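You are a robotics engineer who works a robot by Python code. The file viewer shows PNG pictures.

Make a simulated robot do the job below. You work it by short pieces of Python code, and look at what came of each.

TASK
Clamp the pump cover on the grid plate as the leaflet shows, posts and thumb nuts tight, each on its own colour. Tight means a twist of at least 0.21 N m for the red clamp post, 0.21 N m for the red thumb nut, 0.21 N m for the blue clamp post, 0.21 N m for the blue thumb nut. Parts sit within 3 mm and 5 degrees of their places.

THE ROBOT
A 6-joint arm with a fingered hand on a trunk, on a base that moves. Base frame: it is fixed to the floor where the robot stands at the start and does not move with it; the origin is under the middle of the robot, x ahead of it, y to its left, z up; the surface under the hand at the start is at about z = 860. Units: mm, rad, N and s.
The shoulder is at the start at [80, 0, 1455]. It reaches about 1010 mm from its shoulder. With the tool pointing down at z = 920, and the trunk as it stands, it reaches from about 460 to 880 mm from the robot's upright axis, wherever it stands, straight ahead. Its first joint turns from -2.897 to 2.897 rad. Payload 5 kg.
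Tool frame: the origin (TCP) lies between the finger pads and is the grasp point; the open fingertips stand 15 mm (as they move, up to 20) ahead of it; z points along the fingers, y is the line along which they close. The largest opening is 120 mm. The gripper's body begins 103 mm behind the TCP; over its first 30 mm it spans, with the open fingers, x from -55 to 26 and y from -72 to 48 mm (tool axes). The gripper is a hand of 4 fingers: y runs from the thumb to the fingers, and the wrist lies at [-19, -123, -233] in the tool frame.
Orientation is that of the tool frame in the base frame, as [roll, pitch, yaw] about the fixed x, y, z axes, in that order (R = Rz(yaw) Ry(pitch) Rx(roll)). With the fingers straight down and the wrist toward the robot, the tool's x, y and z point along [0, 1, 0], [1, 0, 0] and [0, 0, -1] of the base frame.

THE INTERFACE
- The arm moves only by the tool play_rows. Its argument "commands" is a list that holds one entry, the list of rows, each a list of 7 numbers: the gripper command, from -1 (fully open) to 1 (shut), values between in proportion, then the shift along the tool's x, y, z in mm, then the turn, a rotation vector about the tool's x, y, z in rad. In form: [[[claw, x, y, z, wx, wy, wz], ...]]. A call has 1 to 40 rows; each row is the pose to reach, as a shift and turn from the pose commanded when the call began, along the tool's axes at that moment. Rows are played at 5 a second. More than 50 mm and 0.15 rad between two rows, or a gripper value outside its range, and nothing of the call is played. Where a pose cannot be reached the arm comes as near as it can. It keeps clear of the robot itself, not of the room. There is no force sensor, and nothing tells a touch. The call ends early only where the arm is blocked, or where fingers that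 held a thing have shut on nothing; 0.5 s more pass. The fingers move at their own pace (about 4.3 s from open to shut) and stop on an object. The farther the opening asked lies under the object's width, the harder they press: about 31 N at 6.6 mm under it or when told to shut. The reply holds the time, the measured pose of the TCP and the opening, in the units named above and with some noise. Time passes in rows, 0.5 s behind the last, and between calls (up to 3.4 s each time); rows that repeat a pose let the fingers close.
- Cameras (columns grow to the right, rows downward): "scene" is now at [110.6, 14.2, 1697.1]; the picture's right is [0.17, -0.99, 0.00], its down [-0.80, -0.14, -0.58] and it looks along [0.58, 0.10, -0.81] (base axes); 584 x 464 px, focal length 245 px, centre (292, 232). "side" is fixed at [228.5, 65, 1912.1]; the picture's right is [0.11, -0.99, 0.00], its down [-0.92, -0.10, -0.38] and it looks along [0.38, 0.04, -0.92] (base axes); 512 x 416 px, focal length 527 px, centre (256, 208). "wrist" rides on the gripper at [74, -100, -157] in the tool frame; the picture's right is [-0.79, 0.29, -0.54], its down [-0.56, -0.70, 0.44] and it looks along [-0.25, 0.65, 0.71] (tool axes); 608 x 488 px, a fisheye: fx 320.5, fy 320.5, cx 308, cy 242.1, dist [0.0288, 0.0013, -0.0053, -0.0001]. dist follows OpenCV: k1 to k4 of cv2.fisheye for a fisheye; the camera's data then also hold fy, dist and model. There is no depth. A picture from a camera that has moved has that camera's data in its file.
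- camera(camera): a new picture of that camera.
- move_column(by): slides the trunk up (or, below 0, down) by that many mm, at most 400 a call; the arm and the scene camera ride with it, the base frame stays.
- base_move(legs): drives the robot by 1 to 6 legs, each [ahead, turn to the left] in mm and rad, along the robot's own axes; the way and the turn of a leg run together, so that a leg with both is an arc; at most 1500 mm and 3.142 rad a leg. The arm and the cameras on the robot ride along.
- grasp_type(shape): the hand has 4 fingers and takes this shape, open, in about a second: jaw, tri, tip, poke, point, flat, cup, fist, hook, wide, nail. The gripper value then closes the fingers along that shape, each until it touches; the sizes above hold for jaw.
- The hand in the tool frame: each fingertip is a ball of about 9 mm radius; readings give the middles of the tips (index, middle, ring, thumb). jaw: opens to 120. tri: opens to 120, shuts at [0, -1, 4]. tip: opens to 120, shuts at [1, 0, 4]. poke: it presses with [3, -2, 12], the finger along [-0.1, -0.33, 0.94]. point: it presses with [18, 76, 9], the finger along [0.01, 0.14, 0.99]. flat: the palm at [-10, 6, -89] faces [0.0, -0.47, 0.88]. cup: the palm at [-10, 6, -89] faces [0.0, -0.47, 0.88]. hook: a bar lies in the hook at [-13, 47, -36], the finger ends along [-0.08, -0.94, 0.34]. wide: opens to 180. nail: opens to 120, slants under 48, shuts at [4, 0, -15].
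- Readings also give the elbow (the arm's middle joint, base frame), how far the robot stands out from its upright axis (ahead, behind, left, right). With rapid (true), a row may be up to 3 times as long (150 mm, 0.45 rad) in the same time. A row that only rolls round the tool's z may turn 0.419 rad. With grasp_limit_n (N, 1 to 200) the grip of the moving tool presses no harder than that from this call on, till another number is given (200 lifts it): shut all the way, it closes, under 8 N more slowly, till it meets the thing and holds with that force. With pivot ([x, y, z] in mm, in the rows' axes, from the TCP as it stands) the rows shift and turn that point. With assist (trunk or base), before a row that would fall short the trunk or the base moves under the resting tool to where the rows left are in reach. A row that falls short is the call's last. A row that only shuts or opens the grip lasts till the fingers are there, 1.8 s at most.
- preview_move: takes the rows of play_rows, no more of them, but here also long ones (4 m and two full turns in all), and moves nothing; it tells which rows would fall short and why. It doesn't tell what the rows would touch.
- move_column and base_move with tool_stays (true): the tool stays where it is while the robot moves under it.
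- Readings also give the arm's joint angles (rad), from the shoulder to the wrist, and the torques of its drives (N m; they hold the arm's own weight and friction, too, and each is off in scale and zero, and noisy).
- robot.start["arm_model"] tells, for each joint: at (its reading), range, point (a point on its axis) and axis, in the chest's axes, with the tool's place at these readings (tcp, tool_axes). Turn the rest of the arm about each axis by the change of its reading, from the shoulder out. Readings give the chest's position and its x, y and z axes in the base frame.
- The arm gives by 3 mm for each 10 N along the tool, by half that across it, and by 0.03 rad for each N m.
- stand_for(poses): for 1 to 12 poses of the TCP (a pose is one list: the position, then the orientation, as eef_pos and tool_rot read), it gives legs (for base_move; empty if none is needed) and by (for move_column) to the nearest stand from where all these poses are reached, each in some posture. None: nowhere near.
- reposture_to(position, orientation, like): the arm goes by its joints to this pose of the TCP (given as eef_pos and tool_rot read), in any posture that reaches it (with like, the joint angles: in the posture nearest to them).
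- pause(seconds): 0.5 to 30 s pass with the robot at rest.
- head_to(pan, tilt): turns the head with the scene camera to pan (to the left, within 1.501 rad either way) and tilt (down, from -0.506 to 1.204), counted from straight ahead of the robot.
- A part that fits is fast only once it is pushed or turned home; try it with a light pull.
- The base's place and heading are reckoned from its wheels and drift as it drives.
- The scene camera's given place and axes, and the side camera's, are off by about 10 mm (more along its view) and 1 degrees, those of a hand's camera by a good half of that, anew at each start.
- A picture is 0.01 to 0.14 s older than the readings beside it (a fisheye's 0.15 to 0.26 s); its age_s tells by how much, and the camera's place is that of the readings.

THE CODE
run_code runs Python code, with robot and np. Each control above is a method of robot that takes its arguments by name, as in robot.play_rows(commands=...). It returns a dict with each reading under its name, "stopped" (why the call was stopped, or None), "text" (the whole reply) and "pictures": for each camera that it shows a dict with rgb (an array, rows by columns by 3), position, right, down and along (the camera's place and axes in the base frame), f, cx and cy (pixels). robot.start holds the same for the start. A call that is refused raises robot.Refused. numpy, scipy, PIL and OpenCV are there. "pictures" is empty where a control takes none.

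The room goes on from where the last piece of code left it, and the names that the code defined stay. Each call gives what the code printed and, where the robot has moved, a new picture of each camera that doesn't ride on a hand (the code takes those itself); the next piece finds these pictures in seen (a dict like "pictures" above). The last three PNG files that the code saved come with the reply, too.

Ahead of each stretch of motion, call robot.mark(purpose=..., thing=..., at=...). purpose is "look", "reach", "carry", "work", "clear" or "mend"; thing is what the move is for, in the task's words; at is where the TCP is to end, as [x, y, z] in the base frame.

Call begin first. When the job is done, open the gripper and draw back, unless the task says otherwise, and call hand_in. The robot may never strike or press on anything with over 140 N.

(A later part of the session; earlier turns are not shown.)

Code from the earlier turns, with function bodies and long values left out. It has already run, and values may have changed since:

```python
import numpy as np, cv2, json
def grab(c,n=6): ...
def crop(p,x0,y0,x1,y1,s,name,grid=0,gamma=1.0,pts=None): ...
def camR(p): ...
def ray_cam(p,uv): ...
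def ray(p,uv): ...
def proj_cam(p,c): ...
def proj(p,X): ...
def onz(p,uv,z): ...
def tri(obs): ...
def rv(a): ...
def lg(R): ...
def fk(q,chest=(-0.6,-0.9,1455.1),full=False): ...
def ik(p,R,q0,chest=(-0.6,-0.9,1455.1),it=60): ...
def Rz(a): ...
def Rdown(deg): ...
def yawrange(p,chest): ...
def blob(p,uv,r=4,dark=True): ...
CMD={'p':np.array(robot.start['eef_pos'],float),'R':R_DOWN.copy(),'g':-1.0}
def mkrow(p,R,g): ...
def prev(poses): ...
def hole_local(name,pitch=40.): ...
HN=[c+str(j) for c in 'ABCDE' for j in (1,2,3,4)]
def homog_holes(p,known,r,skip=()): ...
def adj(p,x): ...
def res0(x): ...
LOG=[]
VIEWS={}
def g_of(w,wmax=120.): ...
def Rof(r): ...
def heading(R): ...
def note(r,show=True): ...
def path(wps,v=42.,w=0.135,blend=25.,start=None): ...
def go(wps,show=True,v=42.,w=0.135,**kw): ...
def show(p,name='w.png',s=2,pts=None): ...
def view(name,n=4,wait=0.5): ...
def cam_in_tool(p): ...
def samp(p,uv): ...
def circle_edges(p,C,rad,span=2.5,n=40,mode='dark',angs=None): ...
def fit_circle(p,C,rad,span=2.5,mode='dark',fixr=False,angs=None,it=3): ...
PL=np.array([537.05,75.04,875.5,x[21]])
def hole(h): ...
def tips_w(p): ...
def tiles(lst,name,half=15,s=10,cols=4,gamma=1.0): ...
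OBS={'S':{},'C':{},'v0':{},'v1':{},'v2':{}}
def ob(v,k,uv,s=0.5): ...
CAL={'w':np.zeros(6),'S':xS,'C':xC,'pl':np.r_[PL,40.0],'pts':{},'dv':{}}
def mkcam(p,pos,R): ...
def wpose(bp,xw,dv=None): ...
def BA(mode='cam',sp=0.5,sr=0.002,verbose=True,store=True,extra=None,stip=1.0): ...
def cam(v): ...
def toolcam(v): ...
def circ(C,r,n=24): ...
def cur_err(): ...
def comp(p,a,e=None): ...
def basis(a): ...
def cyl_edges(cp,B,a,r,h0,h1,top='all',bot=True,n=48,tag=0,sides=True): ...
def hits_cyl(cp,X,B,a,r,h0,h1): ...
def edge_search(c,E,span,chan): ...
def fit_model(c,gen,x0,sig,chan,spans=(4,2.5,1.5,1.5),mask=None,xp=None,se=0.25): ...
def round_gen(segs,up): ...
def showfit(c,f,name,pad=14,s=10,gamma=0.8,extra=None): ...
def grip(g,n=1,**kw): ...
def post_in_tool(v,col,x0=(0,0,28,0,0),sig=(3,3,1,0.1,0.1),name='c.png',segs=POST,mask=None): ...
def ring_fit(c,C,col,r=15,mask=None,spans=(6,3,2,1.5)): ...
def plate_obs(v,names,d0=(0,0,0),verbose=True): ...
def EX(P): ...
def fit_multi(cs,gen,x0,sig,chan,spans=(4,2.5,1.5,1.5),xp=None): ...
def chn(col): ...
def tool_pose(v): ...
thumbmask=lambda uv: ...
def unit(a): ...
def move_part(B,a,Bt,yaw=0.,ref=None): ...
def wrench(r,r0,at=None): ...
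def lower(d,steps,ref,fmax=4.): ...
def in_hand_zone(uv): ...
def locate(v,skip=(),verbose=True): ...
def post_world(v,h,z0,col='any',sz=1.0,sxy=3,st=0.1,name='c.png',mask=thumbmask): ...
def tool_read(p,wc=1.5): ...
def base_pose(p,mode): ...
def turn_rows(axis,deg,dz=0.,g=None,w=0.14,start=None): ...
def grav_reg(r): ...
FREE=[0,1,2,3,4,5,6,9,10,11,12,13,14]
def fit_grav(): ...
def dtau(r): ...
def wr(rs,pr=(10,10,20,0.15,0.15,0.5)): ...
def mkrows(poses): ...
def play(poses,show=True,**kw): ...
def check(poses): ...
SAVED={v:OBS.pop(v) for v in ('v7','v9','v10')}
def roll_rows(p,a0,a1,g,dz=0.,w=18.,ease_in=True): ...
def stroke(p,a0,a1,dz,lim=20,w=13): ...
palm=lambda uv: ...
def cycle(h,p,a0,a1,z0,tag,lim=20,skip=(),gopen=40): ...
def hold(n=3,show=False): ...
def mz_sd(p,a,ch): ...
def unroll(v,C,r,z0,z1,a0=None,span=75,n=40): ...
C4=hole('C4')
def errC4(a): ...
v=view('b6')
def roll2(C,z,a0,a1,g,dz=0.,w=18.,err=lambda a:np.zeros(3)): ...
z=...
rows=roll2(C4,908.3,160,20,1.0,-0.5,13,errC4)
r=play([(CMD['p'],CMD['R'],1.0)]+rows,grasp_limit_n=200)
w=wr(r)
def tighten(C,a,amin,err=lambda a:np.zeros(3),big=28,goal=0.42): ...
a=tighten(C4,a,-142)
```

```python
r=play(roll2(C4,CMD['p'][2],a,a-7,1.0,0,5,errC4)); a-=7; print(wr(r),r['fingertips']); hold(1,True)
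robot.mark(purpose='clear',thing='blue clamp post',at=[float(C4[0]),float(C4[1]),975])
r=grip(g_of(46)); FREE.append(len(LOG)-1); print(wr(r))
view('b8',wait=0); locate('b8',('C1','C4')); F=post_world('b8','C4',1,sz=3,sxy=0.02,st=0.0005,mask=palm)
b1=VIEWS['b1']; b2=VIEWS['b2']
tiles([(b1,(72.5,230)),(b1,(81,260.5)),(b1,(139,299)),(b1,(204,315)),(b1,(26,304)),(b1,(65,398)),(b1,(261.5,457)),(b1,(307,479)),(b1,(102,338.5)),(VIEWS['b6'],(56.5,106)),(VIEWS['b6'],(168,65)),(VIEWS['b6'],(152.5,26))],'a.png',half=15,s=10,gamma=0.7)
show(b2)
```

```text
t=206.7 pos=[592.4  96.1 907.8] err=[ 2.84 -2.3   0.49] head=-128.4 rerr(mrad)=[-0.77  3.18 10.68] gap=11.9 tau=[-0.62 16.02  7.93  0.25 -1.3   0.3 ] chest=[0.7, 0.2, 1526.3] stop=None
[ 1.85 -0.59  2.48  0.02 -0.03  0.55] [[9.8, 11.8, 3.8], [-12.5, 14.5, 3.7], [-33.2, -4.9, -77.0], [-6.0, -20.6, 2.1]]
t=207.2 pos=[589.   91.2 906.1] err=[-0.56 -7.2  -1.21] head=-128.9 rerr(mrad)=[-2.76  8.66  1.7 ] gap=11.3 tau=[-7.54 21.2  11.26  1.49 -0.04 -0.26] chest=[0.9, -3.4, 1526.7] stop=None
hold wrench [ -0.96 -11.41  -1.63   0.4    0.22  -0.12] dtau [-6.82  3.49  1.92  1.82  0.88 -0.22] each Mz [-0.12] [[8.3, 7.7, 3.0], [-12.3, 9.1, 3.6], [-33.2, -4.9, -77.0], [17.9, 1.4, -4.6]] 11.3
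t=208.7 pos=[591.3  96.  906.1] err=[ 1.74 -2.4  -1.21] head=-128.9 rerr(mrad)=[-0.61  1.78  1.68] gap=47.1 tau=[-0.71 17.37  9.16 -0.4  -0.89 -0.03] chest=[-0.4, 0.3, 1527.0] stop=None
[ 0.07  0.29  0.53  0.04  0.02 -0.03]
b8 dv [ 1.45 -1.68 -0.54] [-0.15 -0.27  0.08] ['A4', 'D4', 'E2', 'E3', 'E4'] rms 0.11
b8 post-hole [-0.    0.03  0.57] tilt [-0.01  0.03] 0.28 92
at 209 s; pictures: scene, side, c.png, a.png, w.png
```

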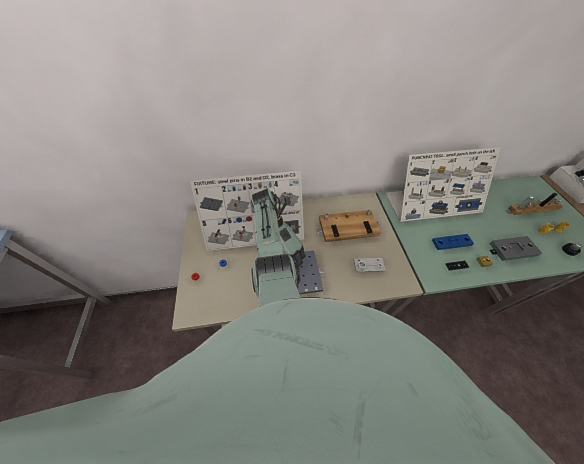

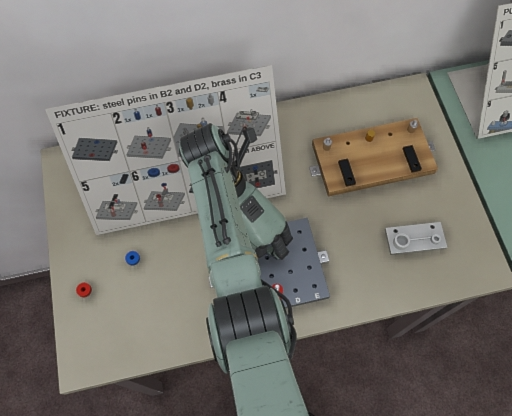

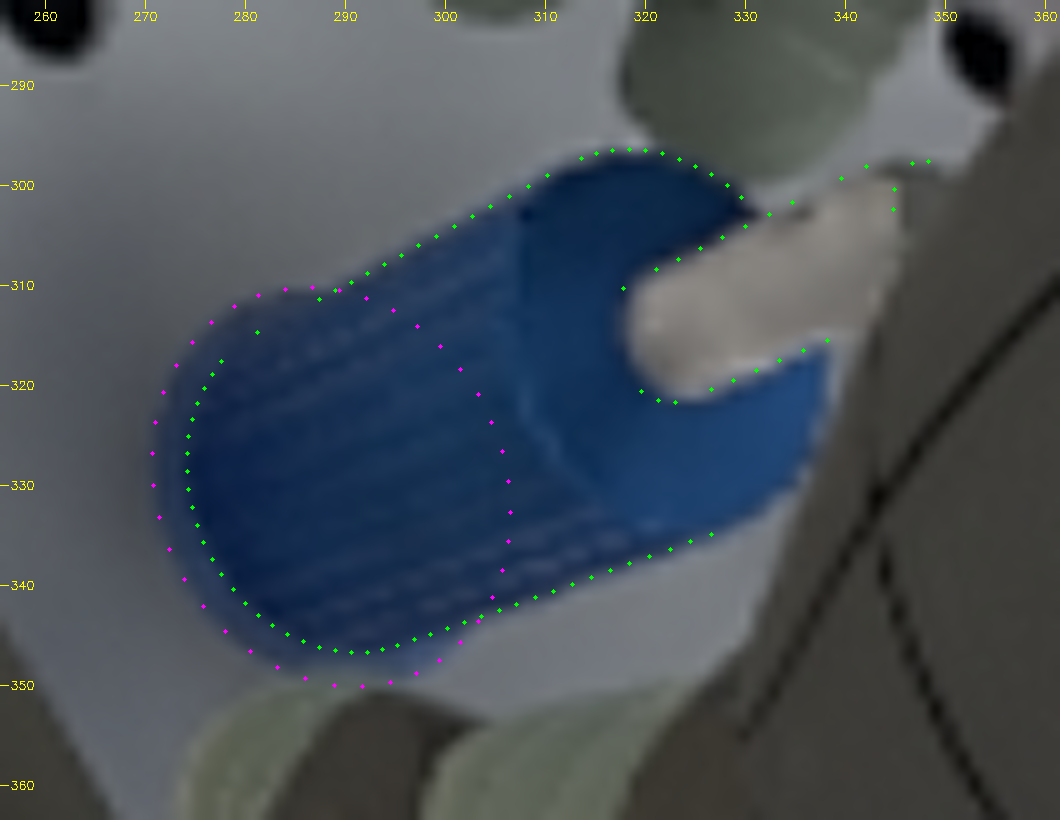

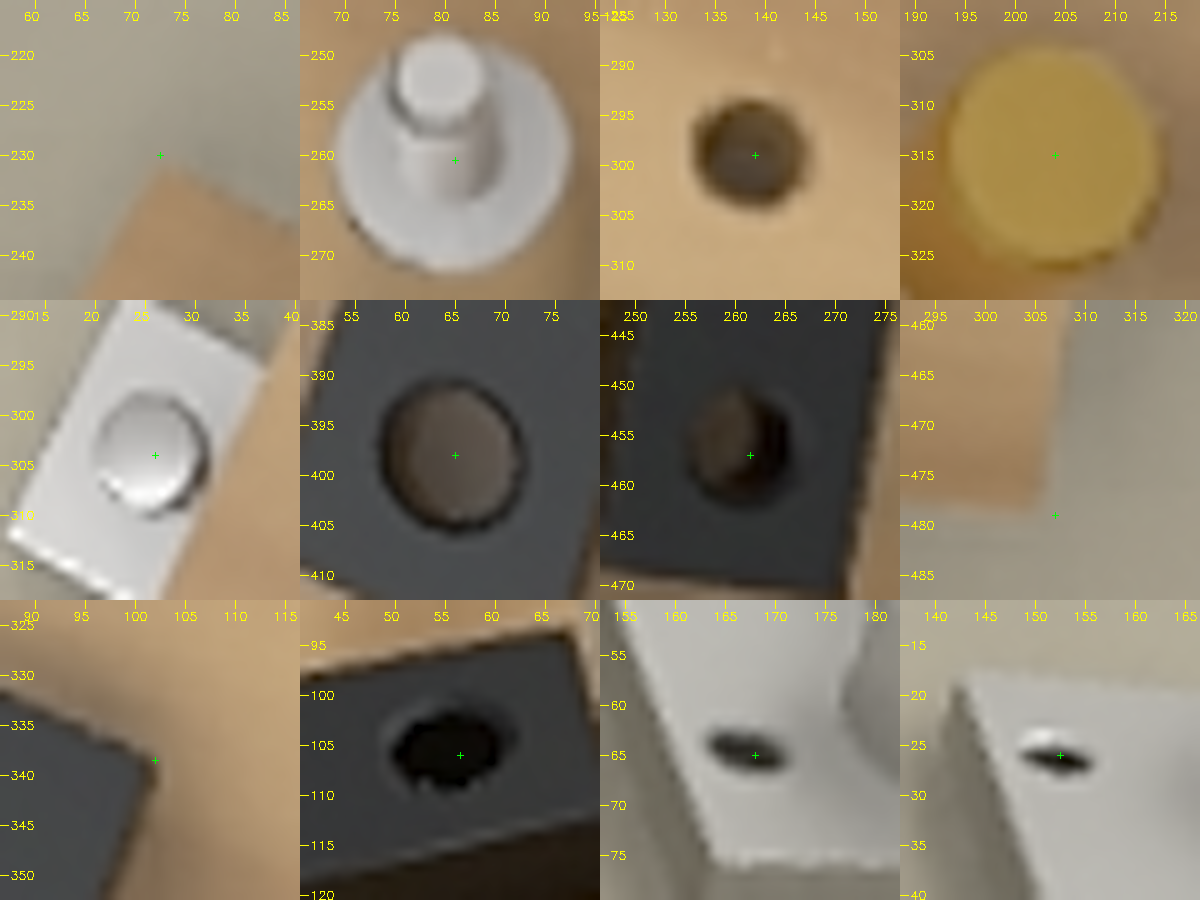

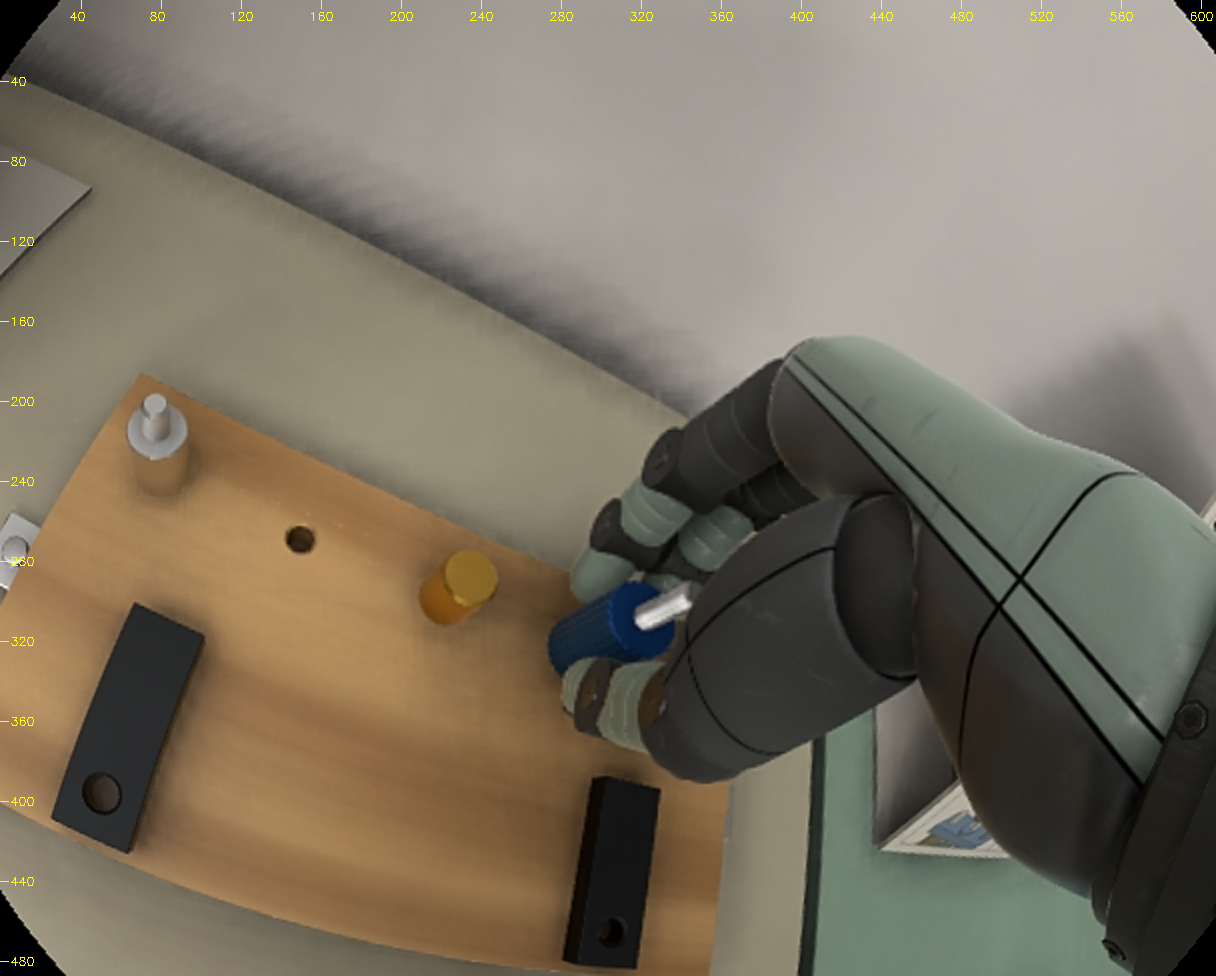

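```python
for k,uv in {'rackFL':(72.9,230.4),'pin1.top':(80.8,260),'rhole':(138.4,298.8),'brass.top':(203.9,315),'bolt':(25.4,304),'sh1':(64.7,398),'sh2':(260.5,456.1),'rackNR':(305.4,478.8),'s1FR':(102.5,338.6),'bpost.tip':(288,325.3)}.items(): ob('b1',k,uv,0.35)
c=cam('b2')
f=fit_circle(c,onz(c,(235.5,288),907.4),9,2,'any'); print(f); ob('b2','brass.top',f['uv'],0.35)
f=fit_circle(c,onz(c,(78.5,214.5),907.4),9,2,'any'); print(f); ob('b2','pin1.top',f['uv'],0.35)
f=fit_circle(c,onz(c,(150,269.5),883),4.5,2,'dark'); print(f); ob('b2','rhole',f['uv'],0.35)
ob('b2','rackFL',(70.3,186.3),0.6); ob('b2','sh1',(50.7,396.5),0.5); ob('b2','sh2',(306.5,465.5),0.6); ob('S','brass.top',(371.2,132.7),0.4)
OBS['b6']=SAVED['b6']
for k,uv in {'sh1':(55.5,104.9),'cvh1':(167.2,64.4),'cvh2':(152,25.7),'rackNL':(90.5,160),'plFR':(179.5,217)}.items(): ob('b6',k,uv,0.5)
SAVED['b8']=OBS.pop('b8')
def EX(P): return list((P['rackNLb'][:2]-P['rackNL'][:2])/0.2)+[(P['brass.top'][2]-P['pin1.top'][2])/0.2,(P['rhole'][2]-P['rackNL'][2]+0.3)/0.3]
D=BA('mix',extra=EX,sp=0.7); P=CAL['pts']
for n_,col in (('brass.top',None),('pin1.top',None)):
  for v in ('b1','b2','v3'):
    f=fit_circle(cam(v),P[n_],9,2,'any'); print(n_,v,f and (f['C'],round(f['r'],2),round(f['rms'],2)))
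print('pin tip',tri([(cam('b1'),(79.6,252.2)),(cam('v3'),(244,267)),(cam('v2'),(208.8,299.5)),(cam('b2'),(77,202.3))]))
```

```text
{'C': array([ 854.6 , -118.62,  907.4 ]), 'r': np.float64(8.106469506720059), 'rms': 0.5098127948215533, 'n': 40, 'uv': array([235.32, 287.44])}
{'C': array([822.61, -23.27, 907.4 ]), 'r': np.float64(8.782823049876006), 'rms': 0.3934485449774337, 'n': 37, 'uv': array([ 78.1 , 214.14])}
{'C': array([837.73, -71.12, 883.  ]), 'r': np.float64(4.5986868081381855), 'rms': 0.11899006472091862, 'n': 40, 'uv': array([149.78, 269.4 ])}
mix cost 86.1 w [ 1.48 -8.54 -3.53] [-10.    -6.75  -3.42] sd [0.34 0.32 0.42] [1.04 1.11 1.07] plate [533.68  79.38 878.07] 18.54 40.0 sd [0.21 0.2  0.52]
   v0 [ 0.16 -0.14  0.09] [-0.6  -0.28 -0.36] rms 0.24
   v1 [-0.45  0.26  1.24] [0.9  1.13 1.48] rms 0.21
   v2 [-0.2   0.3  -0.36] [ 0.94  0.89 -0.38] rms 0.24
   v3 [0.1  0.48 0.42] [-1.09  0.44  1.18] rms 0.21
   v5 [-0.45  0.35 -0.52] [-0.23 -0.96  0.32] rms 0.15
   v6 [-0.46  0.1   0.22] [-0.73 -0.98  0.74] rms 0.15
   v8 [-0.09 -0.21  0.14] [-1.04  0.16  0.29] rms 0.22
   v11 [ 0.01 -0.21 -0.26] [-0.2   0.01  0.58] rms 0.19
   v12 [-0.08  0.56  0.05] [ 0.31 -0.06 -0.67] rms 0.07
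   v14 [ 0.55 -0.52 -0.73] [-0.61 -0.81 -0.12] rms 0.21
   r5 [0.25 0.06 0.34] [-0.56  0.72 -0.28] rms 0.16
   r8 [-0.38 -0.66 -0.13] [-0.66 -0.48  0.25] rms 0.14
   b3 [ 0.65  0.13 -0.39] [-0.05 -0.81 -1.11] rms 0.17
   b4 [ 0.85 -0.13 -0.22] [-0.6  -0.66 -0.15] rms 0.18
   b1 [-0.3   0.11  0.32] [-0.13 -0.04  0.09] rms 0.15
   b2 [-0.27 -0.11 -0.26] [ 0.75 -0.38 -1.07] rms 0.22
   b6 [ 0.32 -0.37  0.19] [-1.55 -0.16 -0.59] rms 0.25
   tips [ 0.12 -0.22  1.05 -0.73  1.91 -0.2   0.55  0.52  0.51  1.49  1.02  0.68 -0.98  0.45  0.05  0.28  0.05 -1.45 -0.8   0.57  0.97  0.42]
   cvh1 [ 641.23 -181.11  869.8 ] [0.5  0.84 0.84]
   cvh2 [ 658.12 -259.66  869.82] [0.6  1.03 0.84]
   rackNL [711.75 -34.77 883.27] [0.31 0.33 0.68]
   rackNR [ 791.43 -271.89  883.27] [0.6  0.73 0.7 ]
   rackNLb [711.8  -34.76 861.42] [0.36 0.37 0.86]
   sh1 [742.41 -77.11 894.17] [0.32 0.34 0.72]
   sh2 [ 790.04 -218.62  894.17] [0.5  0.62 0.74]
   bnut [526.91 366.67 874.47] [0.72 0.83 1.14]
   rnut [450.48 453.31 874.47] [0.8  0.97 1.15]
   rackFL [840.45   8.66 883.29] [0.45 0.4  0.69]
   bolt [772.03  -1.7  864.43] [0.4  0.37 1.17]
   plFR [650.1    8.42 878.06] [0.32 0.31 0.53]
   rpost.tip [837.49 -71.15 949.78] [1.17 0.53 1.54]
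   rpost.top [837.49 -71.15 925.12] [1.17 0.54 1.85]
   pin1.top [821.72 -24.1  908.94] [0.45 0.36 0.84]
   pin2.top [ 884.85 -213.17  908.94] [0.85 0.83 0.86]
   s1FR [793.34 -71.49 892.91] [0.42 0.37 0.87]
   bpost.tip [ 868.98 -165.91  950.5 ] [0.82 0.66 1.1 ]
   plNR [482.9  -47.38 879.75] [2.91 0.7  7.97]
   bolt2 [570.79 -31.42 867.17] [0.66 0.43 1.22]
   brass.top [ 853.34 -118.64  908.95] [0.56 0.43 0.86]
   plNL [417.26 148.58 880.28] [0.52 1.04 1.54]
   rhole [837.39 -71.13 882.96] [0.47 0.4  0.74]
brass.top b1 (array([ 853.57, -118.59,  908.95]), np.float64(8.05), 0.3)
brass.top b2 (array([ 853.35, -118.58,  908.95]), np.float64(8.03), 0.51)
brass.top v3 (array([ 853.81, -118.68,  908.95]), np.float64(9.66), 0.94)
pin1.top b1 (array([821.8 , -24.12, 908.94]), np.float64(8.66), 0.37)
pin1.top b2 (array([821.76, -23.99, 908.94]), np.float64(8.71), 0.39)
pin1.top v3 (array([821.82, -24.1 , 908.94]), np.float64(8.8), 0.54)
pin tip (array([822.11, -23.68, 920.96]), [array([ 0.1, -0. ]), array([-0.1,  0.2]), array([-0.3,  0.3]), array([ 0.3, -0.7])])
at 209 s; pictures: none, as the robot has not moved
```

```python
def column(by,stay=False):
    r=robot.move_column(by=by,tool_stays=True) if stay else robot.move_column(by=by)
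    if not stay: CMD['p']=CMD['p']+[0,0,by]
    note(r); FREE.append(len(LOG)-1); return r
RACKZ=P['rackNL'][2]
BRASS=[(8.05,0,25.7,'all',True,0)]
STEEL=[(8.75,0,25.7,'all',True,0),(3.9,25.7,36.7,'none',True,1),(3,37.7,37.7,'all',False,2)]
X=P['brass.top']
r=go([(np.r_[CMD['p'][:2],970],-85,None,26)],show=False)
robot.mark(purpose='reach',thing='brass pin',at=[float(X[0]),float(X[1]),904])
r=go([((X[0]-1.2,X[1]+0.8,1025),5,g_of(36))]); FREE.append(len(LOG)-1)
r=column(-90)
r=go([(np.r_[CMD['p'][:2],904],None,g_of(32),16)])
v=view('p1'); FREE.append(len(LOG)-1)
def pin_in_tool(v,segs,x0,sig,name='c.png',mask=None,spans=(6,4,2.5,1.5,1.5)):
    c=toolcam(v); f=fit_model(c,round_gen(segs,-1),x0,sig,{},spans=spans,mask=mask)
    print(v,'in tool',f['x'][:3],'tilt deg',np.degrees(f['x'][3:]),'sd',f['sd'][:3],np.degrees(f['sd'][3:]),f['med'].round(2),f['mean'].round(2),f['n'])
    if name: showfit(c,f,name,pad=30)
    return f
tp,tR=tool_pose('p1'); xt=tR.T@(np.r_[X[:2],RACKZ]-tp); print('expected',xt)
f=pin_in_tool('p1',BRASS,np.r_[xt,0,0],(3,3,0.2,1e-3,1e-3))
show(v,pts=proj(cam('p1'),np.array([P[k] for k in ('rackFL','pin1.top','rhole','sh1','sh2','s1FR','bolt')])))
```

```text
t=213.8 pos=[ 854.5 -119.8 1025.8] err=[ 2.36 -1.96  0.8 ] head=5.1 rerr(mrad)=[0.86 1.67 0.94] gap=37.1 tau=[-0.97 22.84 12.24  0.88  1.6  -0.04] chest=[-0.1, -0.4, 1527.9] stop=None
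t=215.4 pos=[ 854.5 -119.6  936.4] err=[ 2.36 -1.76  1.4 ] head=4.9 rerr(mrad)=[ 3.04 -0.33 -1.06] gap=37.3 tau=[-0.79 22.4  11.73  0.92  1.71 -0.11] chest=[0.1, 0.4, 1437.5] stop=None
t=216.6 pos=[ 855.  -118.7  904.5] err=[ 2.86 -0.86  0.5 ] head=5.1 rerr(mrad)=[2.85 1.85 0.94] gap=32.6 tau=[-0.92 22.26 11.82  0.82  1.39 -0.05] chest=[0.5, 0.4, 1437.5] stop=None
t=217.1 pos=[ 854.7 -118.4  904. ] err=[ 2.56 -0.56  0.  ] head=5.1 rerr(mrad)=[2.85 1.85 0.94] gap=32.6 tau=[-0.73 22.74 12.01  0.85  1.49 -0.01] chest=[0.5, 0.4, 1437.5] stop=None
expected [-0.3  -0.19 21.11]
p1 in tool [ 1.   -0.32 20.99] tilt deg [-0.02 -0.  ] sd [0.09 0.11 0.19] [0.06 0.06] 0.34 -0.14 65
at 217 s; pictures: scene, side, c.png, w.png
```

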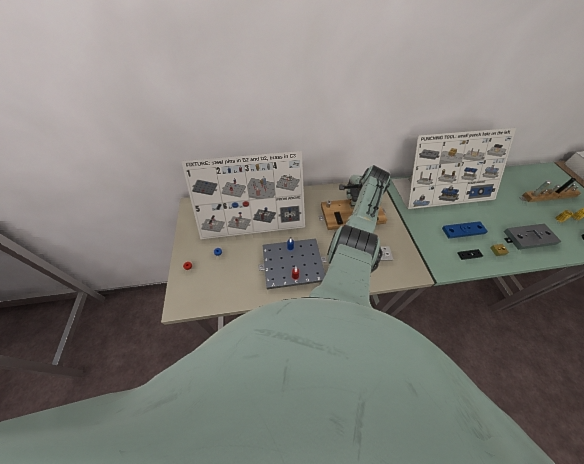

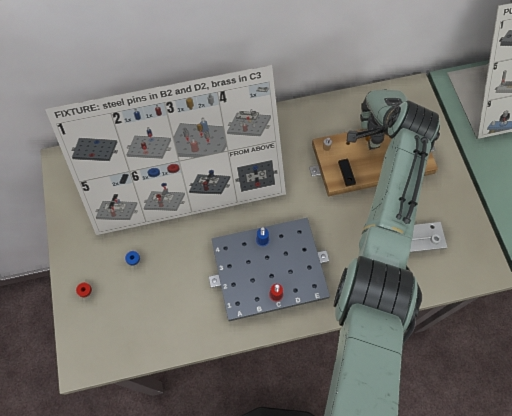

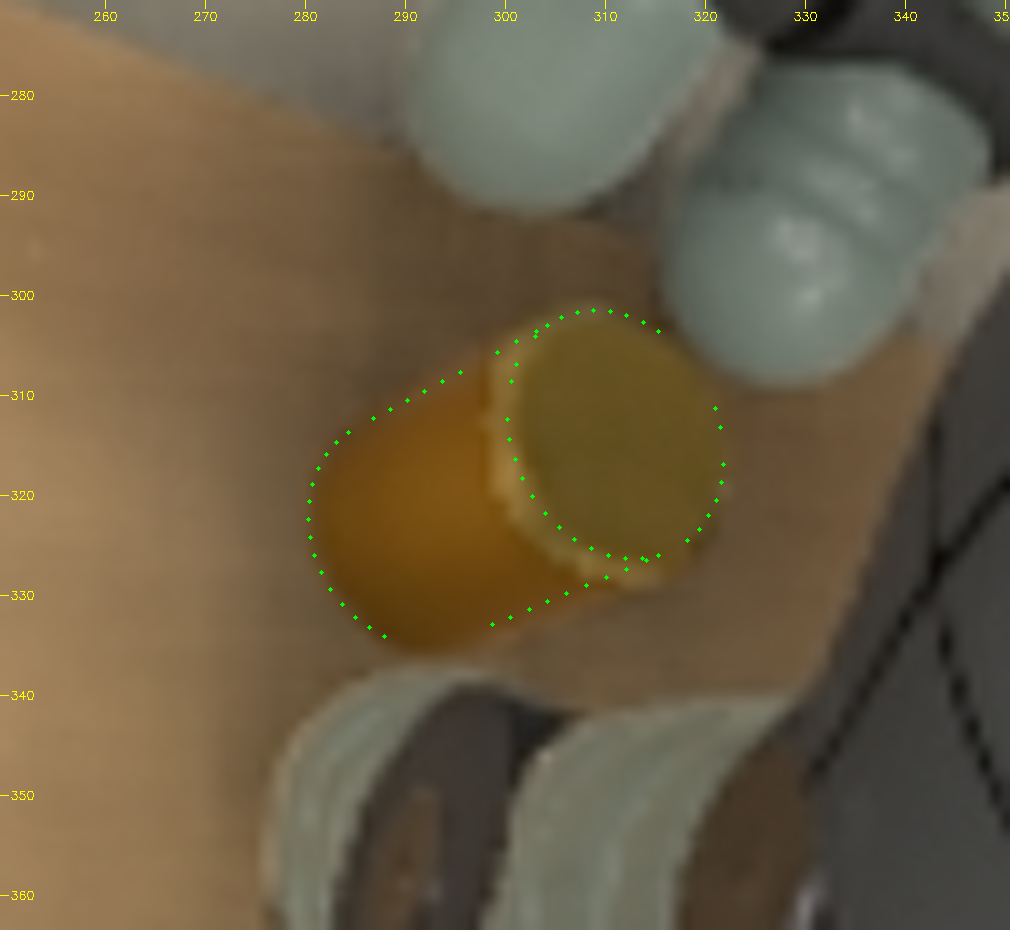

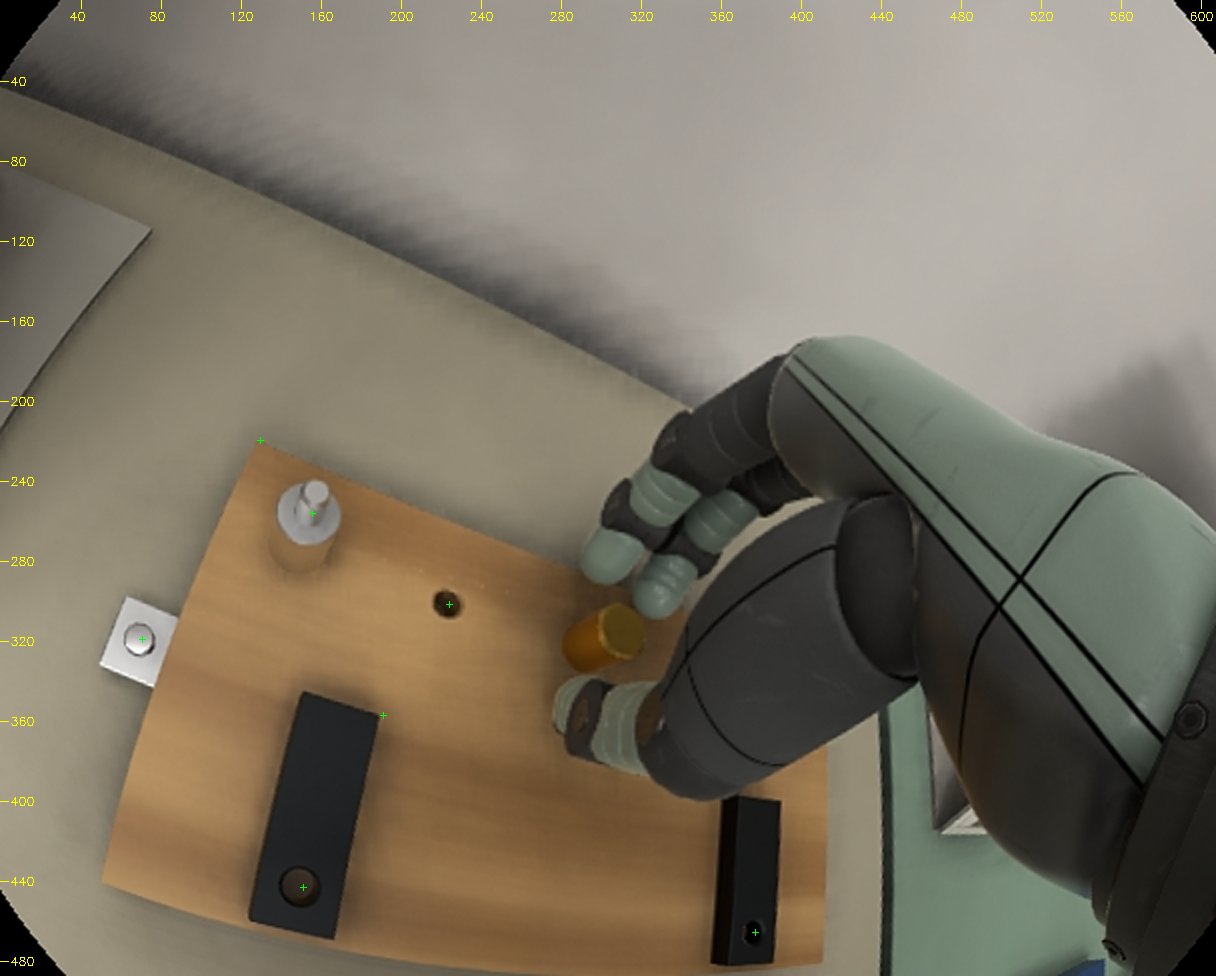

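```python
BRASS=[(8.95,0,24.7,'far',True,0),(7.95,25.7,25.7,'all',False,2)]
STEEL=[(8.95,0,25.2,'far',True,0),(8.45,25.7,25.7,'all',False,3),(3.9,25.7,36.7,'none',True,1),(3,37.7,37.7,'all',False,2)]
f0=pin_in_tool('p1',BRASS,f['x'],(3,3,0.5,1e-3,1e-3),None)
r=grip(1.0,grasp_limit_n=8); print(r['fingertips'],wr(r))
C3=hole('C3'); robot.mark(purpose='carry',thing='brass pin',at=[float(C3[0]),float(C3[1]),899])
p0=CMD['p'].copy()
r=go([(p0+[0,0,18],None,None,6)]); print(wr(r),r['fingertips'])
v=view('p2',wait=0)
tm2=lambda uv:~((uv[:,0]>279)&(uv[:,1]>320+np.maximum(0,294-uv[:,0])*0.8))
f1=pin_in_tool('p2',BRASS,f0['x'],(3,3,0.3,.1,.1),mask=tm2)
```

```text
p1 in tool [-0.18  0.36 22.32] tilt deg [ 0.01 -0.02] sd [0.15 0.19 0.33] [0.06 0.06] 0.31 0.09 84
t=219.0 pos=[ 854.6 -118.4  904.1] err=[ 2.46 -0.56  0.1 ] head=5.1 rerr(mrad)=[2.85 1.85 0.94] gap=6.5 tau=[-0.61 23.08 11.94  0.78  1.52 -0.07] chest=[0.4, 0.4, 1437.5] stop=None
[[11.5, 12.4, 5.1], [-11.4, 10.7, 5.2], [-33.0, -8.0, -71.8], [-1.1, -15.9, 5.2]] [-0.08  0.16  0.2  -0.02  0.01 -0.04]
t=220.4 pos=[ 855.1 -120.8  922.6] err=[ 2.96 -2.96  0.6 ] head=5.1 rerr(mrad)=[2.85 1.85 0.94] gap=8.1 tau=[-1.1  23.58 11.91  0.96  1.55 -0.04] chest=[0.6, 0.3, 1437.5] stop=None
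[-0.5  -0.41  0.09 -0.04 -0.03 -0.06] [[11.5, 12.4, 5.1], [-12.4, 10.7, 5.5], [-33.4, -4.6, -77.9], [-0.1, -15.5, 2.9]]
p2 in tool [-0.92  0.31 22.38] tilt deg [2.15 3.55] sd [0.13 0.23 0.27] [0.23 0.41] 0.16 0.02 61
at 220 s; pictures: scene, side, c.png
```

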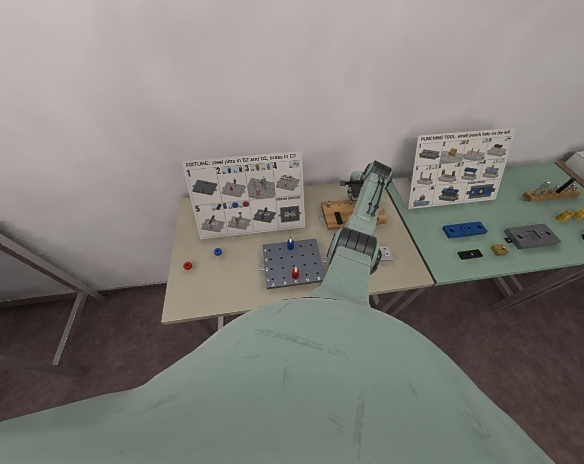

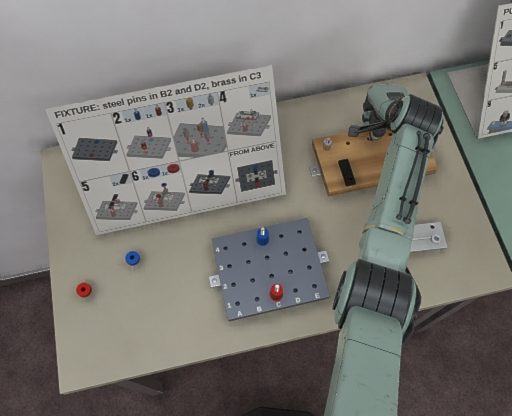

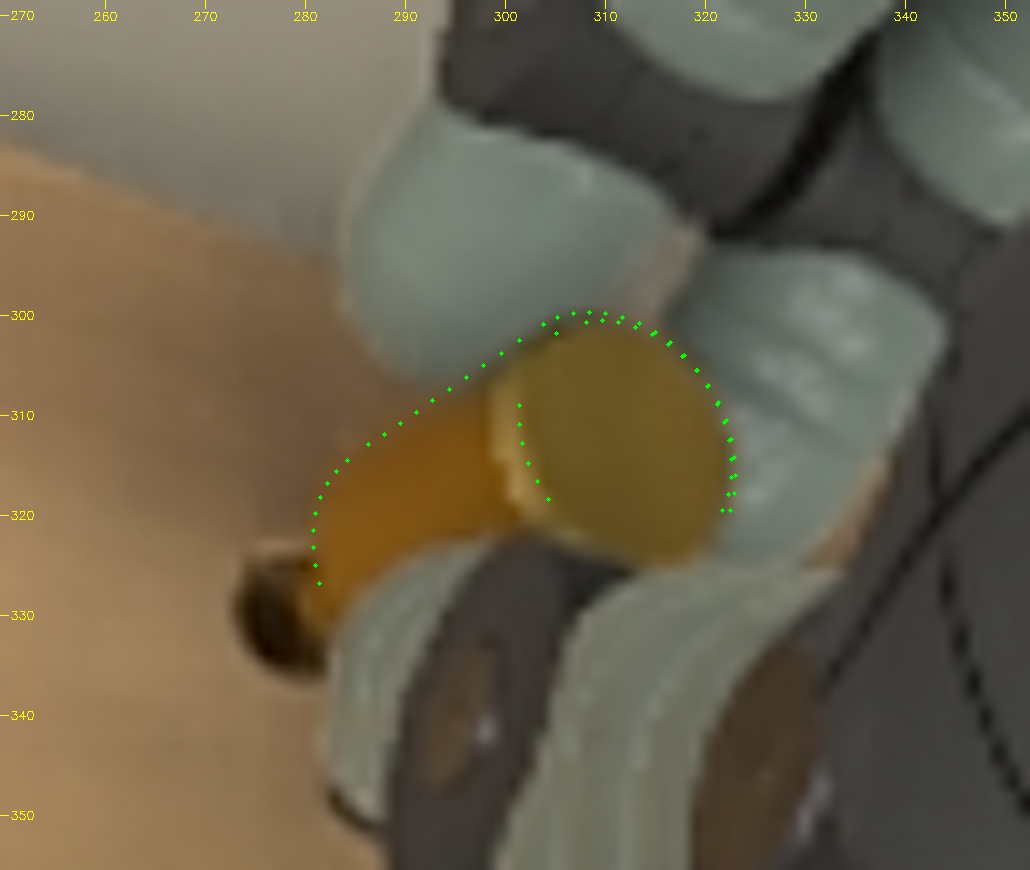

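```python
r=go([(CMD['p']+[-40,20,45],-5,None),(np.r_[C3[:2]+[18,-25],985],-70,None),(np.r_[C3[:2],965],-71,None,25),(np.r_[C3[:2]+[-0.5,0.8],922],-71,None,20)])
v=view('p3'); FREE.append(len(LOG)-1); print(LOG[-1]['fingertips'])
locate('p3',('C1','C4','C3'))
show(v,pts=proj(cam('p3'),np.array([hole(h) for h in HN])))
f2=pin_in_tool('p3',BRASS,f1['x'],(3,3,0.3,.1,.1),mask=tm2)
```

```text
PREVIEW would fall short: row 12, 13 (row 12: joint 5 at its end (1 is at the shoulder); short by 16.0 mm and 0.035 rad; another posture of the arm reaches the last pose; with assist the robot looks for a place from which the rows are in reach)
fingertips at the last pose, as now bent (base frame): [[569.0, 77.0, 917.0], [547.0, 71.0, 917.0], [521.0, 78.0, 1000.0], [549.0, 100.0, 919.0]]
Traceback (most recent call last):
  File "code53", line 2, in <module>
    r=go([(CMD['p']+[-40,20,45],-5,None),(np.r_[C3[:2]+[18,-25],985],-70,None),(np.r_[C3[:2],965],-71,None,25),(np.r_[C3[:2]+[-0.5,0.8],922],-71,None,20)])
  File "code8", line 47, in go
    if 'assist' not in kw and not check(ps): raise RuntimeError('not in reach')
                                             ^^^^^^^^^^^^^^^^^^^^^^^^^^^^^^^^^^
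RuntimeError: not in reach
at 220 s; pictures: scene, side
```

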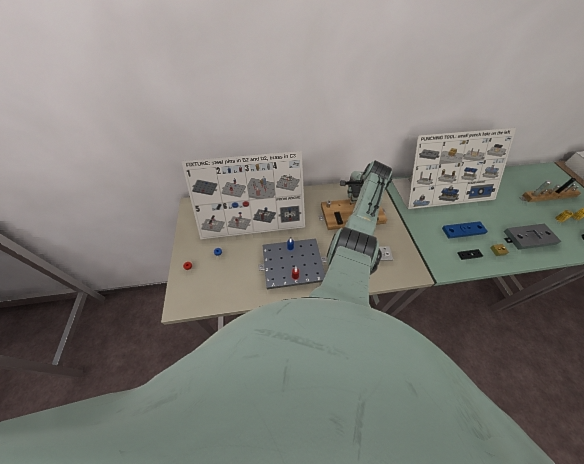

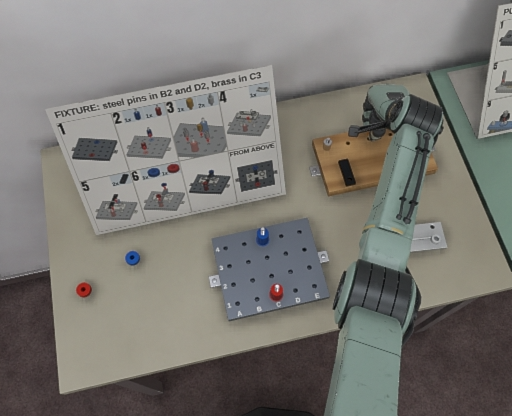

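```python
U=np.array([np.cos(PL[3]),np.sin(PL[3]),0]); V=np.array([-U[1],U[0],0])
r=go([(CMD['p']+[-40,20,40],-5,None),(np.r_[(C3-45*V)[:2],975],-60,None),(np.r_[(C3-5*V)[:2],955],-67,None,30),(np.r_[C3[:2]+[-0.5,0.8],922],-71,None,20)])
v=view('p3'); FREE.append(len(LOG)-1); print(LOG[-1]['fingertips'])
locate('p3',('C1','C4','C3'))
show(v,pts=proj(cam('p3'),np.array([hole(h) for h in HN])))
f2=pin_in_tool('p3',BRASS,f1['x'],(3,3,0.3,.1,.1),mask=tm2)
```

```text
t=223.8 pos=[554.7  84.3 923.8] err=[ 2.56 -2.23  1.8 ] head=-70.7 rerr(mrad)=[-0.52 -3.36  4.39] gap=8.1 tau=[-0.13 11.72 11.03 -0.69  0.62 -0.08] chest=[0.4, 0.5, 1437.5] stop=None
t=224.3 pos=[555.2  85.2 922.7] err=[ 3.06 -1.33  0.7 ] head=-70.7 rerr(mrad)=[-0.52 -3.36  4.39] gap=8.1 tau=[-0.8  12.28 10.38 -0.79  0.63 -0.09] chest=[0.5, 0.5, 1437.5] stop=None
[[11.5, 12.4, 5.1], [-12.4, 10.7, 5.5], [-33.4, -4.6, -77.9], [-0.1, -15.5, 2.9]]
p3 dv [ 1.63 -1.17 -0.24] [-0.45 -0.61 -0.68] ['A1', 'A2', 'A3', 'A4', 'B1', 'B2', 'B3', 'B4', 'D4', 'E4'] rms 0.18
p3 in tool [-0.57  0.96 22.38] tilt deg [0.88 1.72] sd [0.13 0.23 0.27] [0.21 0.42] 0.17 -0.02 58
at 224 s; pictures: scene, side, w.png, c.png
```

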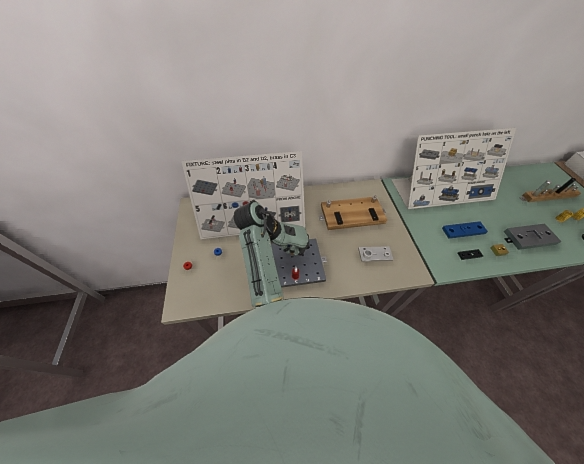

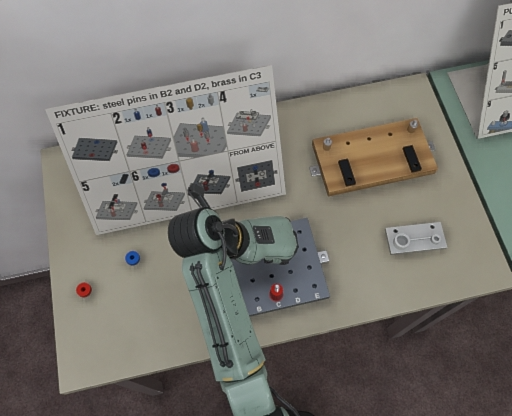

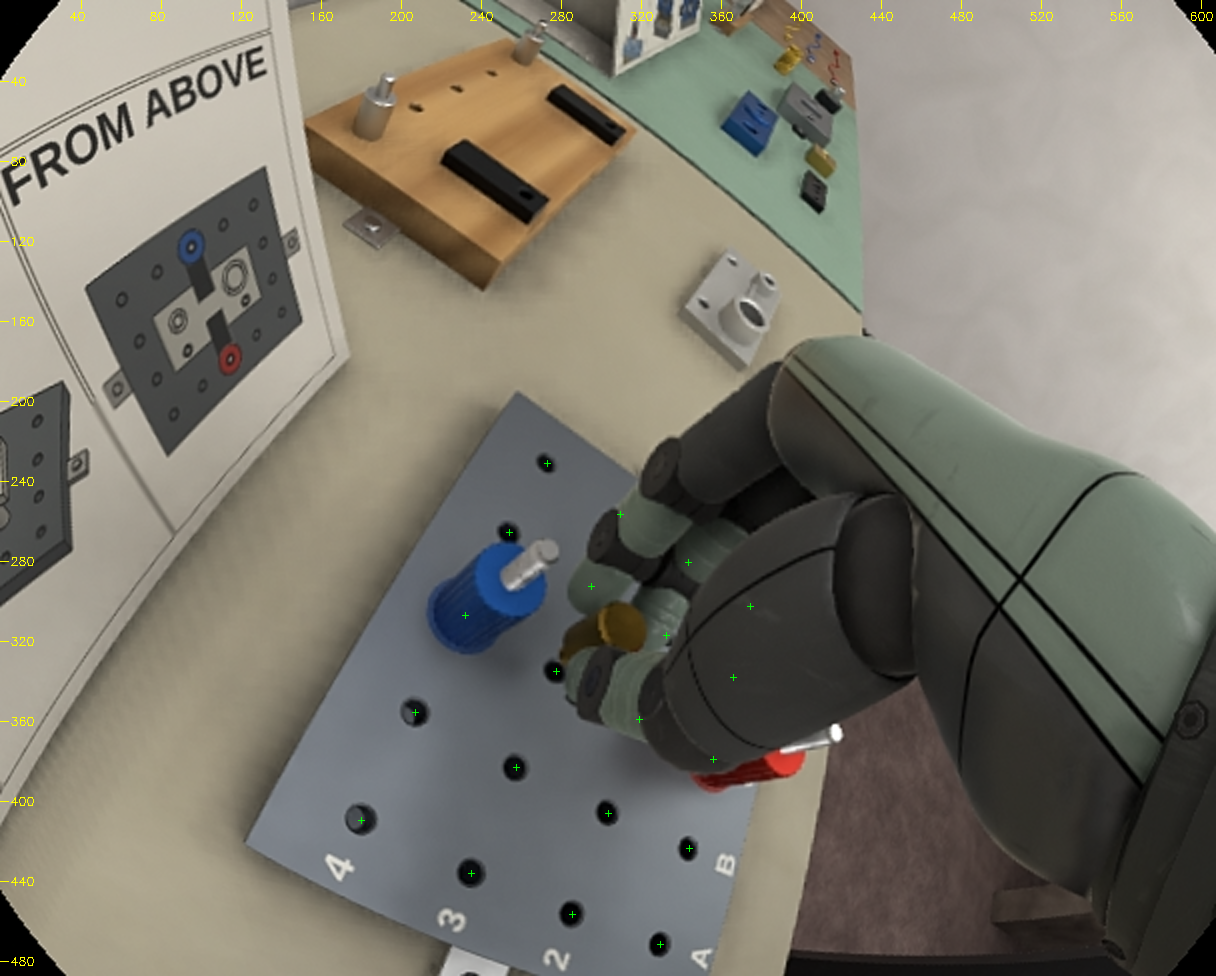

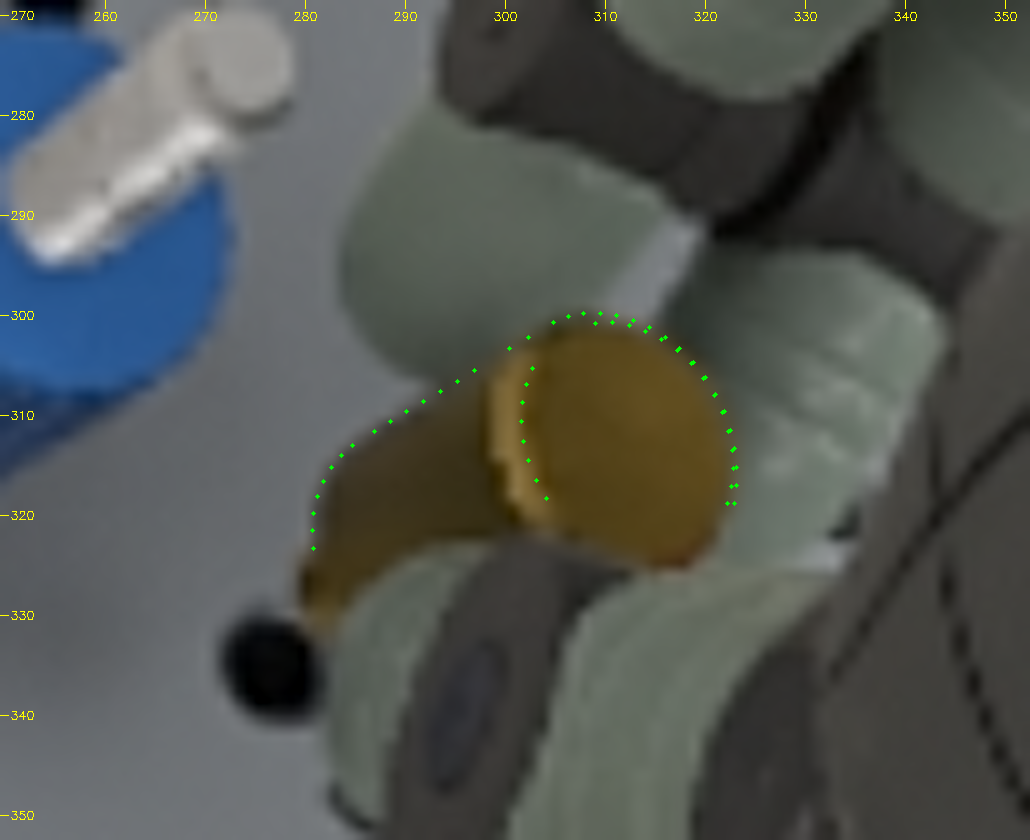

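```python
fit_grav()
def resync(v,k=1.0):
    tp,tR=tool_pose(v); d=(tp-CMD['p'])*k; CMD['p']=CMD['p']+d; print('resync',d)
def insert(v,xt,target,h1=14,h2=4,vv=4):
    tp,tR=tool_pose(v); B=tp+tR@xt[:3]; a=tR@np.r_[xt[3:],-1]; print('offset',B-target,np.degrees(a[:2]))
    pp,RR=move_part(B,a,target+[0,0,h1])
    r=go([(pp,RR,None,5),(pp-[0,0,h1-h2],RR,None,vv)]); print(wr(r),r['fingertips']); return r
resync('p3',0.85); SAVED['p3']=OBS.pop('p3')
xt=np.array([-0.35,0.65,21.8,0.014,0.03])
r=insert('p3',xt,C3)
def pin_state(v,h,segs,xt,mask=tm2,wait=0.5,sz=0.4):
    view(v,wait=wait); print(wr(LOG[-1])); locate(v,OCC+[h]); SAVED[v]=OBS.pop(v)
    f=pin_in_tool(v,segs,xt,(3,3,sz,.1,.1),mask=mask); tp,tR=tool_pose(v); print('   pin-hole',tp+tR@f['x'][:3]-hole(h),np.degrees((tR@np.r_[f['x'][3:],-1])[:2]),'tool-cmd',tp-CMD['p']); return f
OCC=['C1','C4']
f=pin_state('p4','C3',BRASS,xt)
```

```text
grav rms [0.32 0.49 0.19 0.05 0.07 0.03] 52
resync [ 2.63 -2.04  0.33]
offset [ 2.55 -2.34 22.52] [ 1.14 -1.33]
t=225.7 pos=[550.6  85.7 902.2] err=[-1.19 -1.64 -1.57] head=-70.7 rerr(mrad)=[ 0.96 -0.53  5.24] gap=7.8 tau=[-1.15 11.34 10.57 -0.45  0.59 -0.06] chest=[0.6, 0.4, 1437.5] stop=None
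[ 0.19 -1.05  0.44 -0.05  0.01 -0.03] [[11.5, 12.4, 5.1], [-12.4, 10.7, 5.5], [-33.4, -4.6, -77.9], [-0.1, -15.5, 2.9]]
t=226.2 pos=[550.6  85.8 902.3] err=[-1.19 -1.54 -1.47] head=-70.8 rerr(mrad)=[ 1.   -3.69  3.23] gap=7.8 tau=[-1.54 11.65 10.61 -0.52  0.56 -0.07] chest=[0.6, 0.4, 1437.5] stop=None
[ 0.44 -1.42 -0.16  0.03  0.02 -0.02]
p4 dv [0.47 0.1  0.05] [ 0.25  0.09 -0.24] ['A3', 'A4', 'B2', 'B4', 'E4'] rms 0.13
p4 in tool [-0.35  1.28 21.24] tilt deg [ 3.17 -1.2 ] sd [0.15 0.25 0.38] [0.33 0.51] 0.41 -0.28 62
   pin-hole [-0.62 -0.88  4.01] [1.35 3.49] tool-cmd [-0.32 -0.67 -0.5 ]
at 226 s; pictures: scene, side, c.png
```

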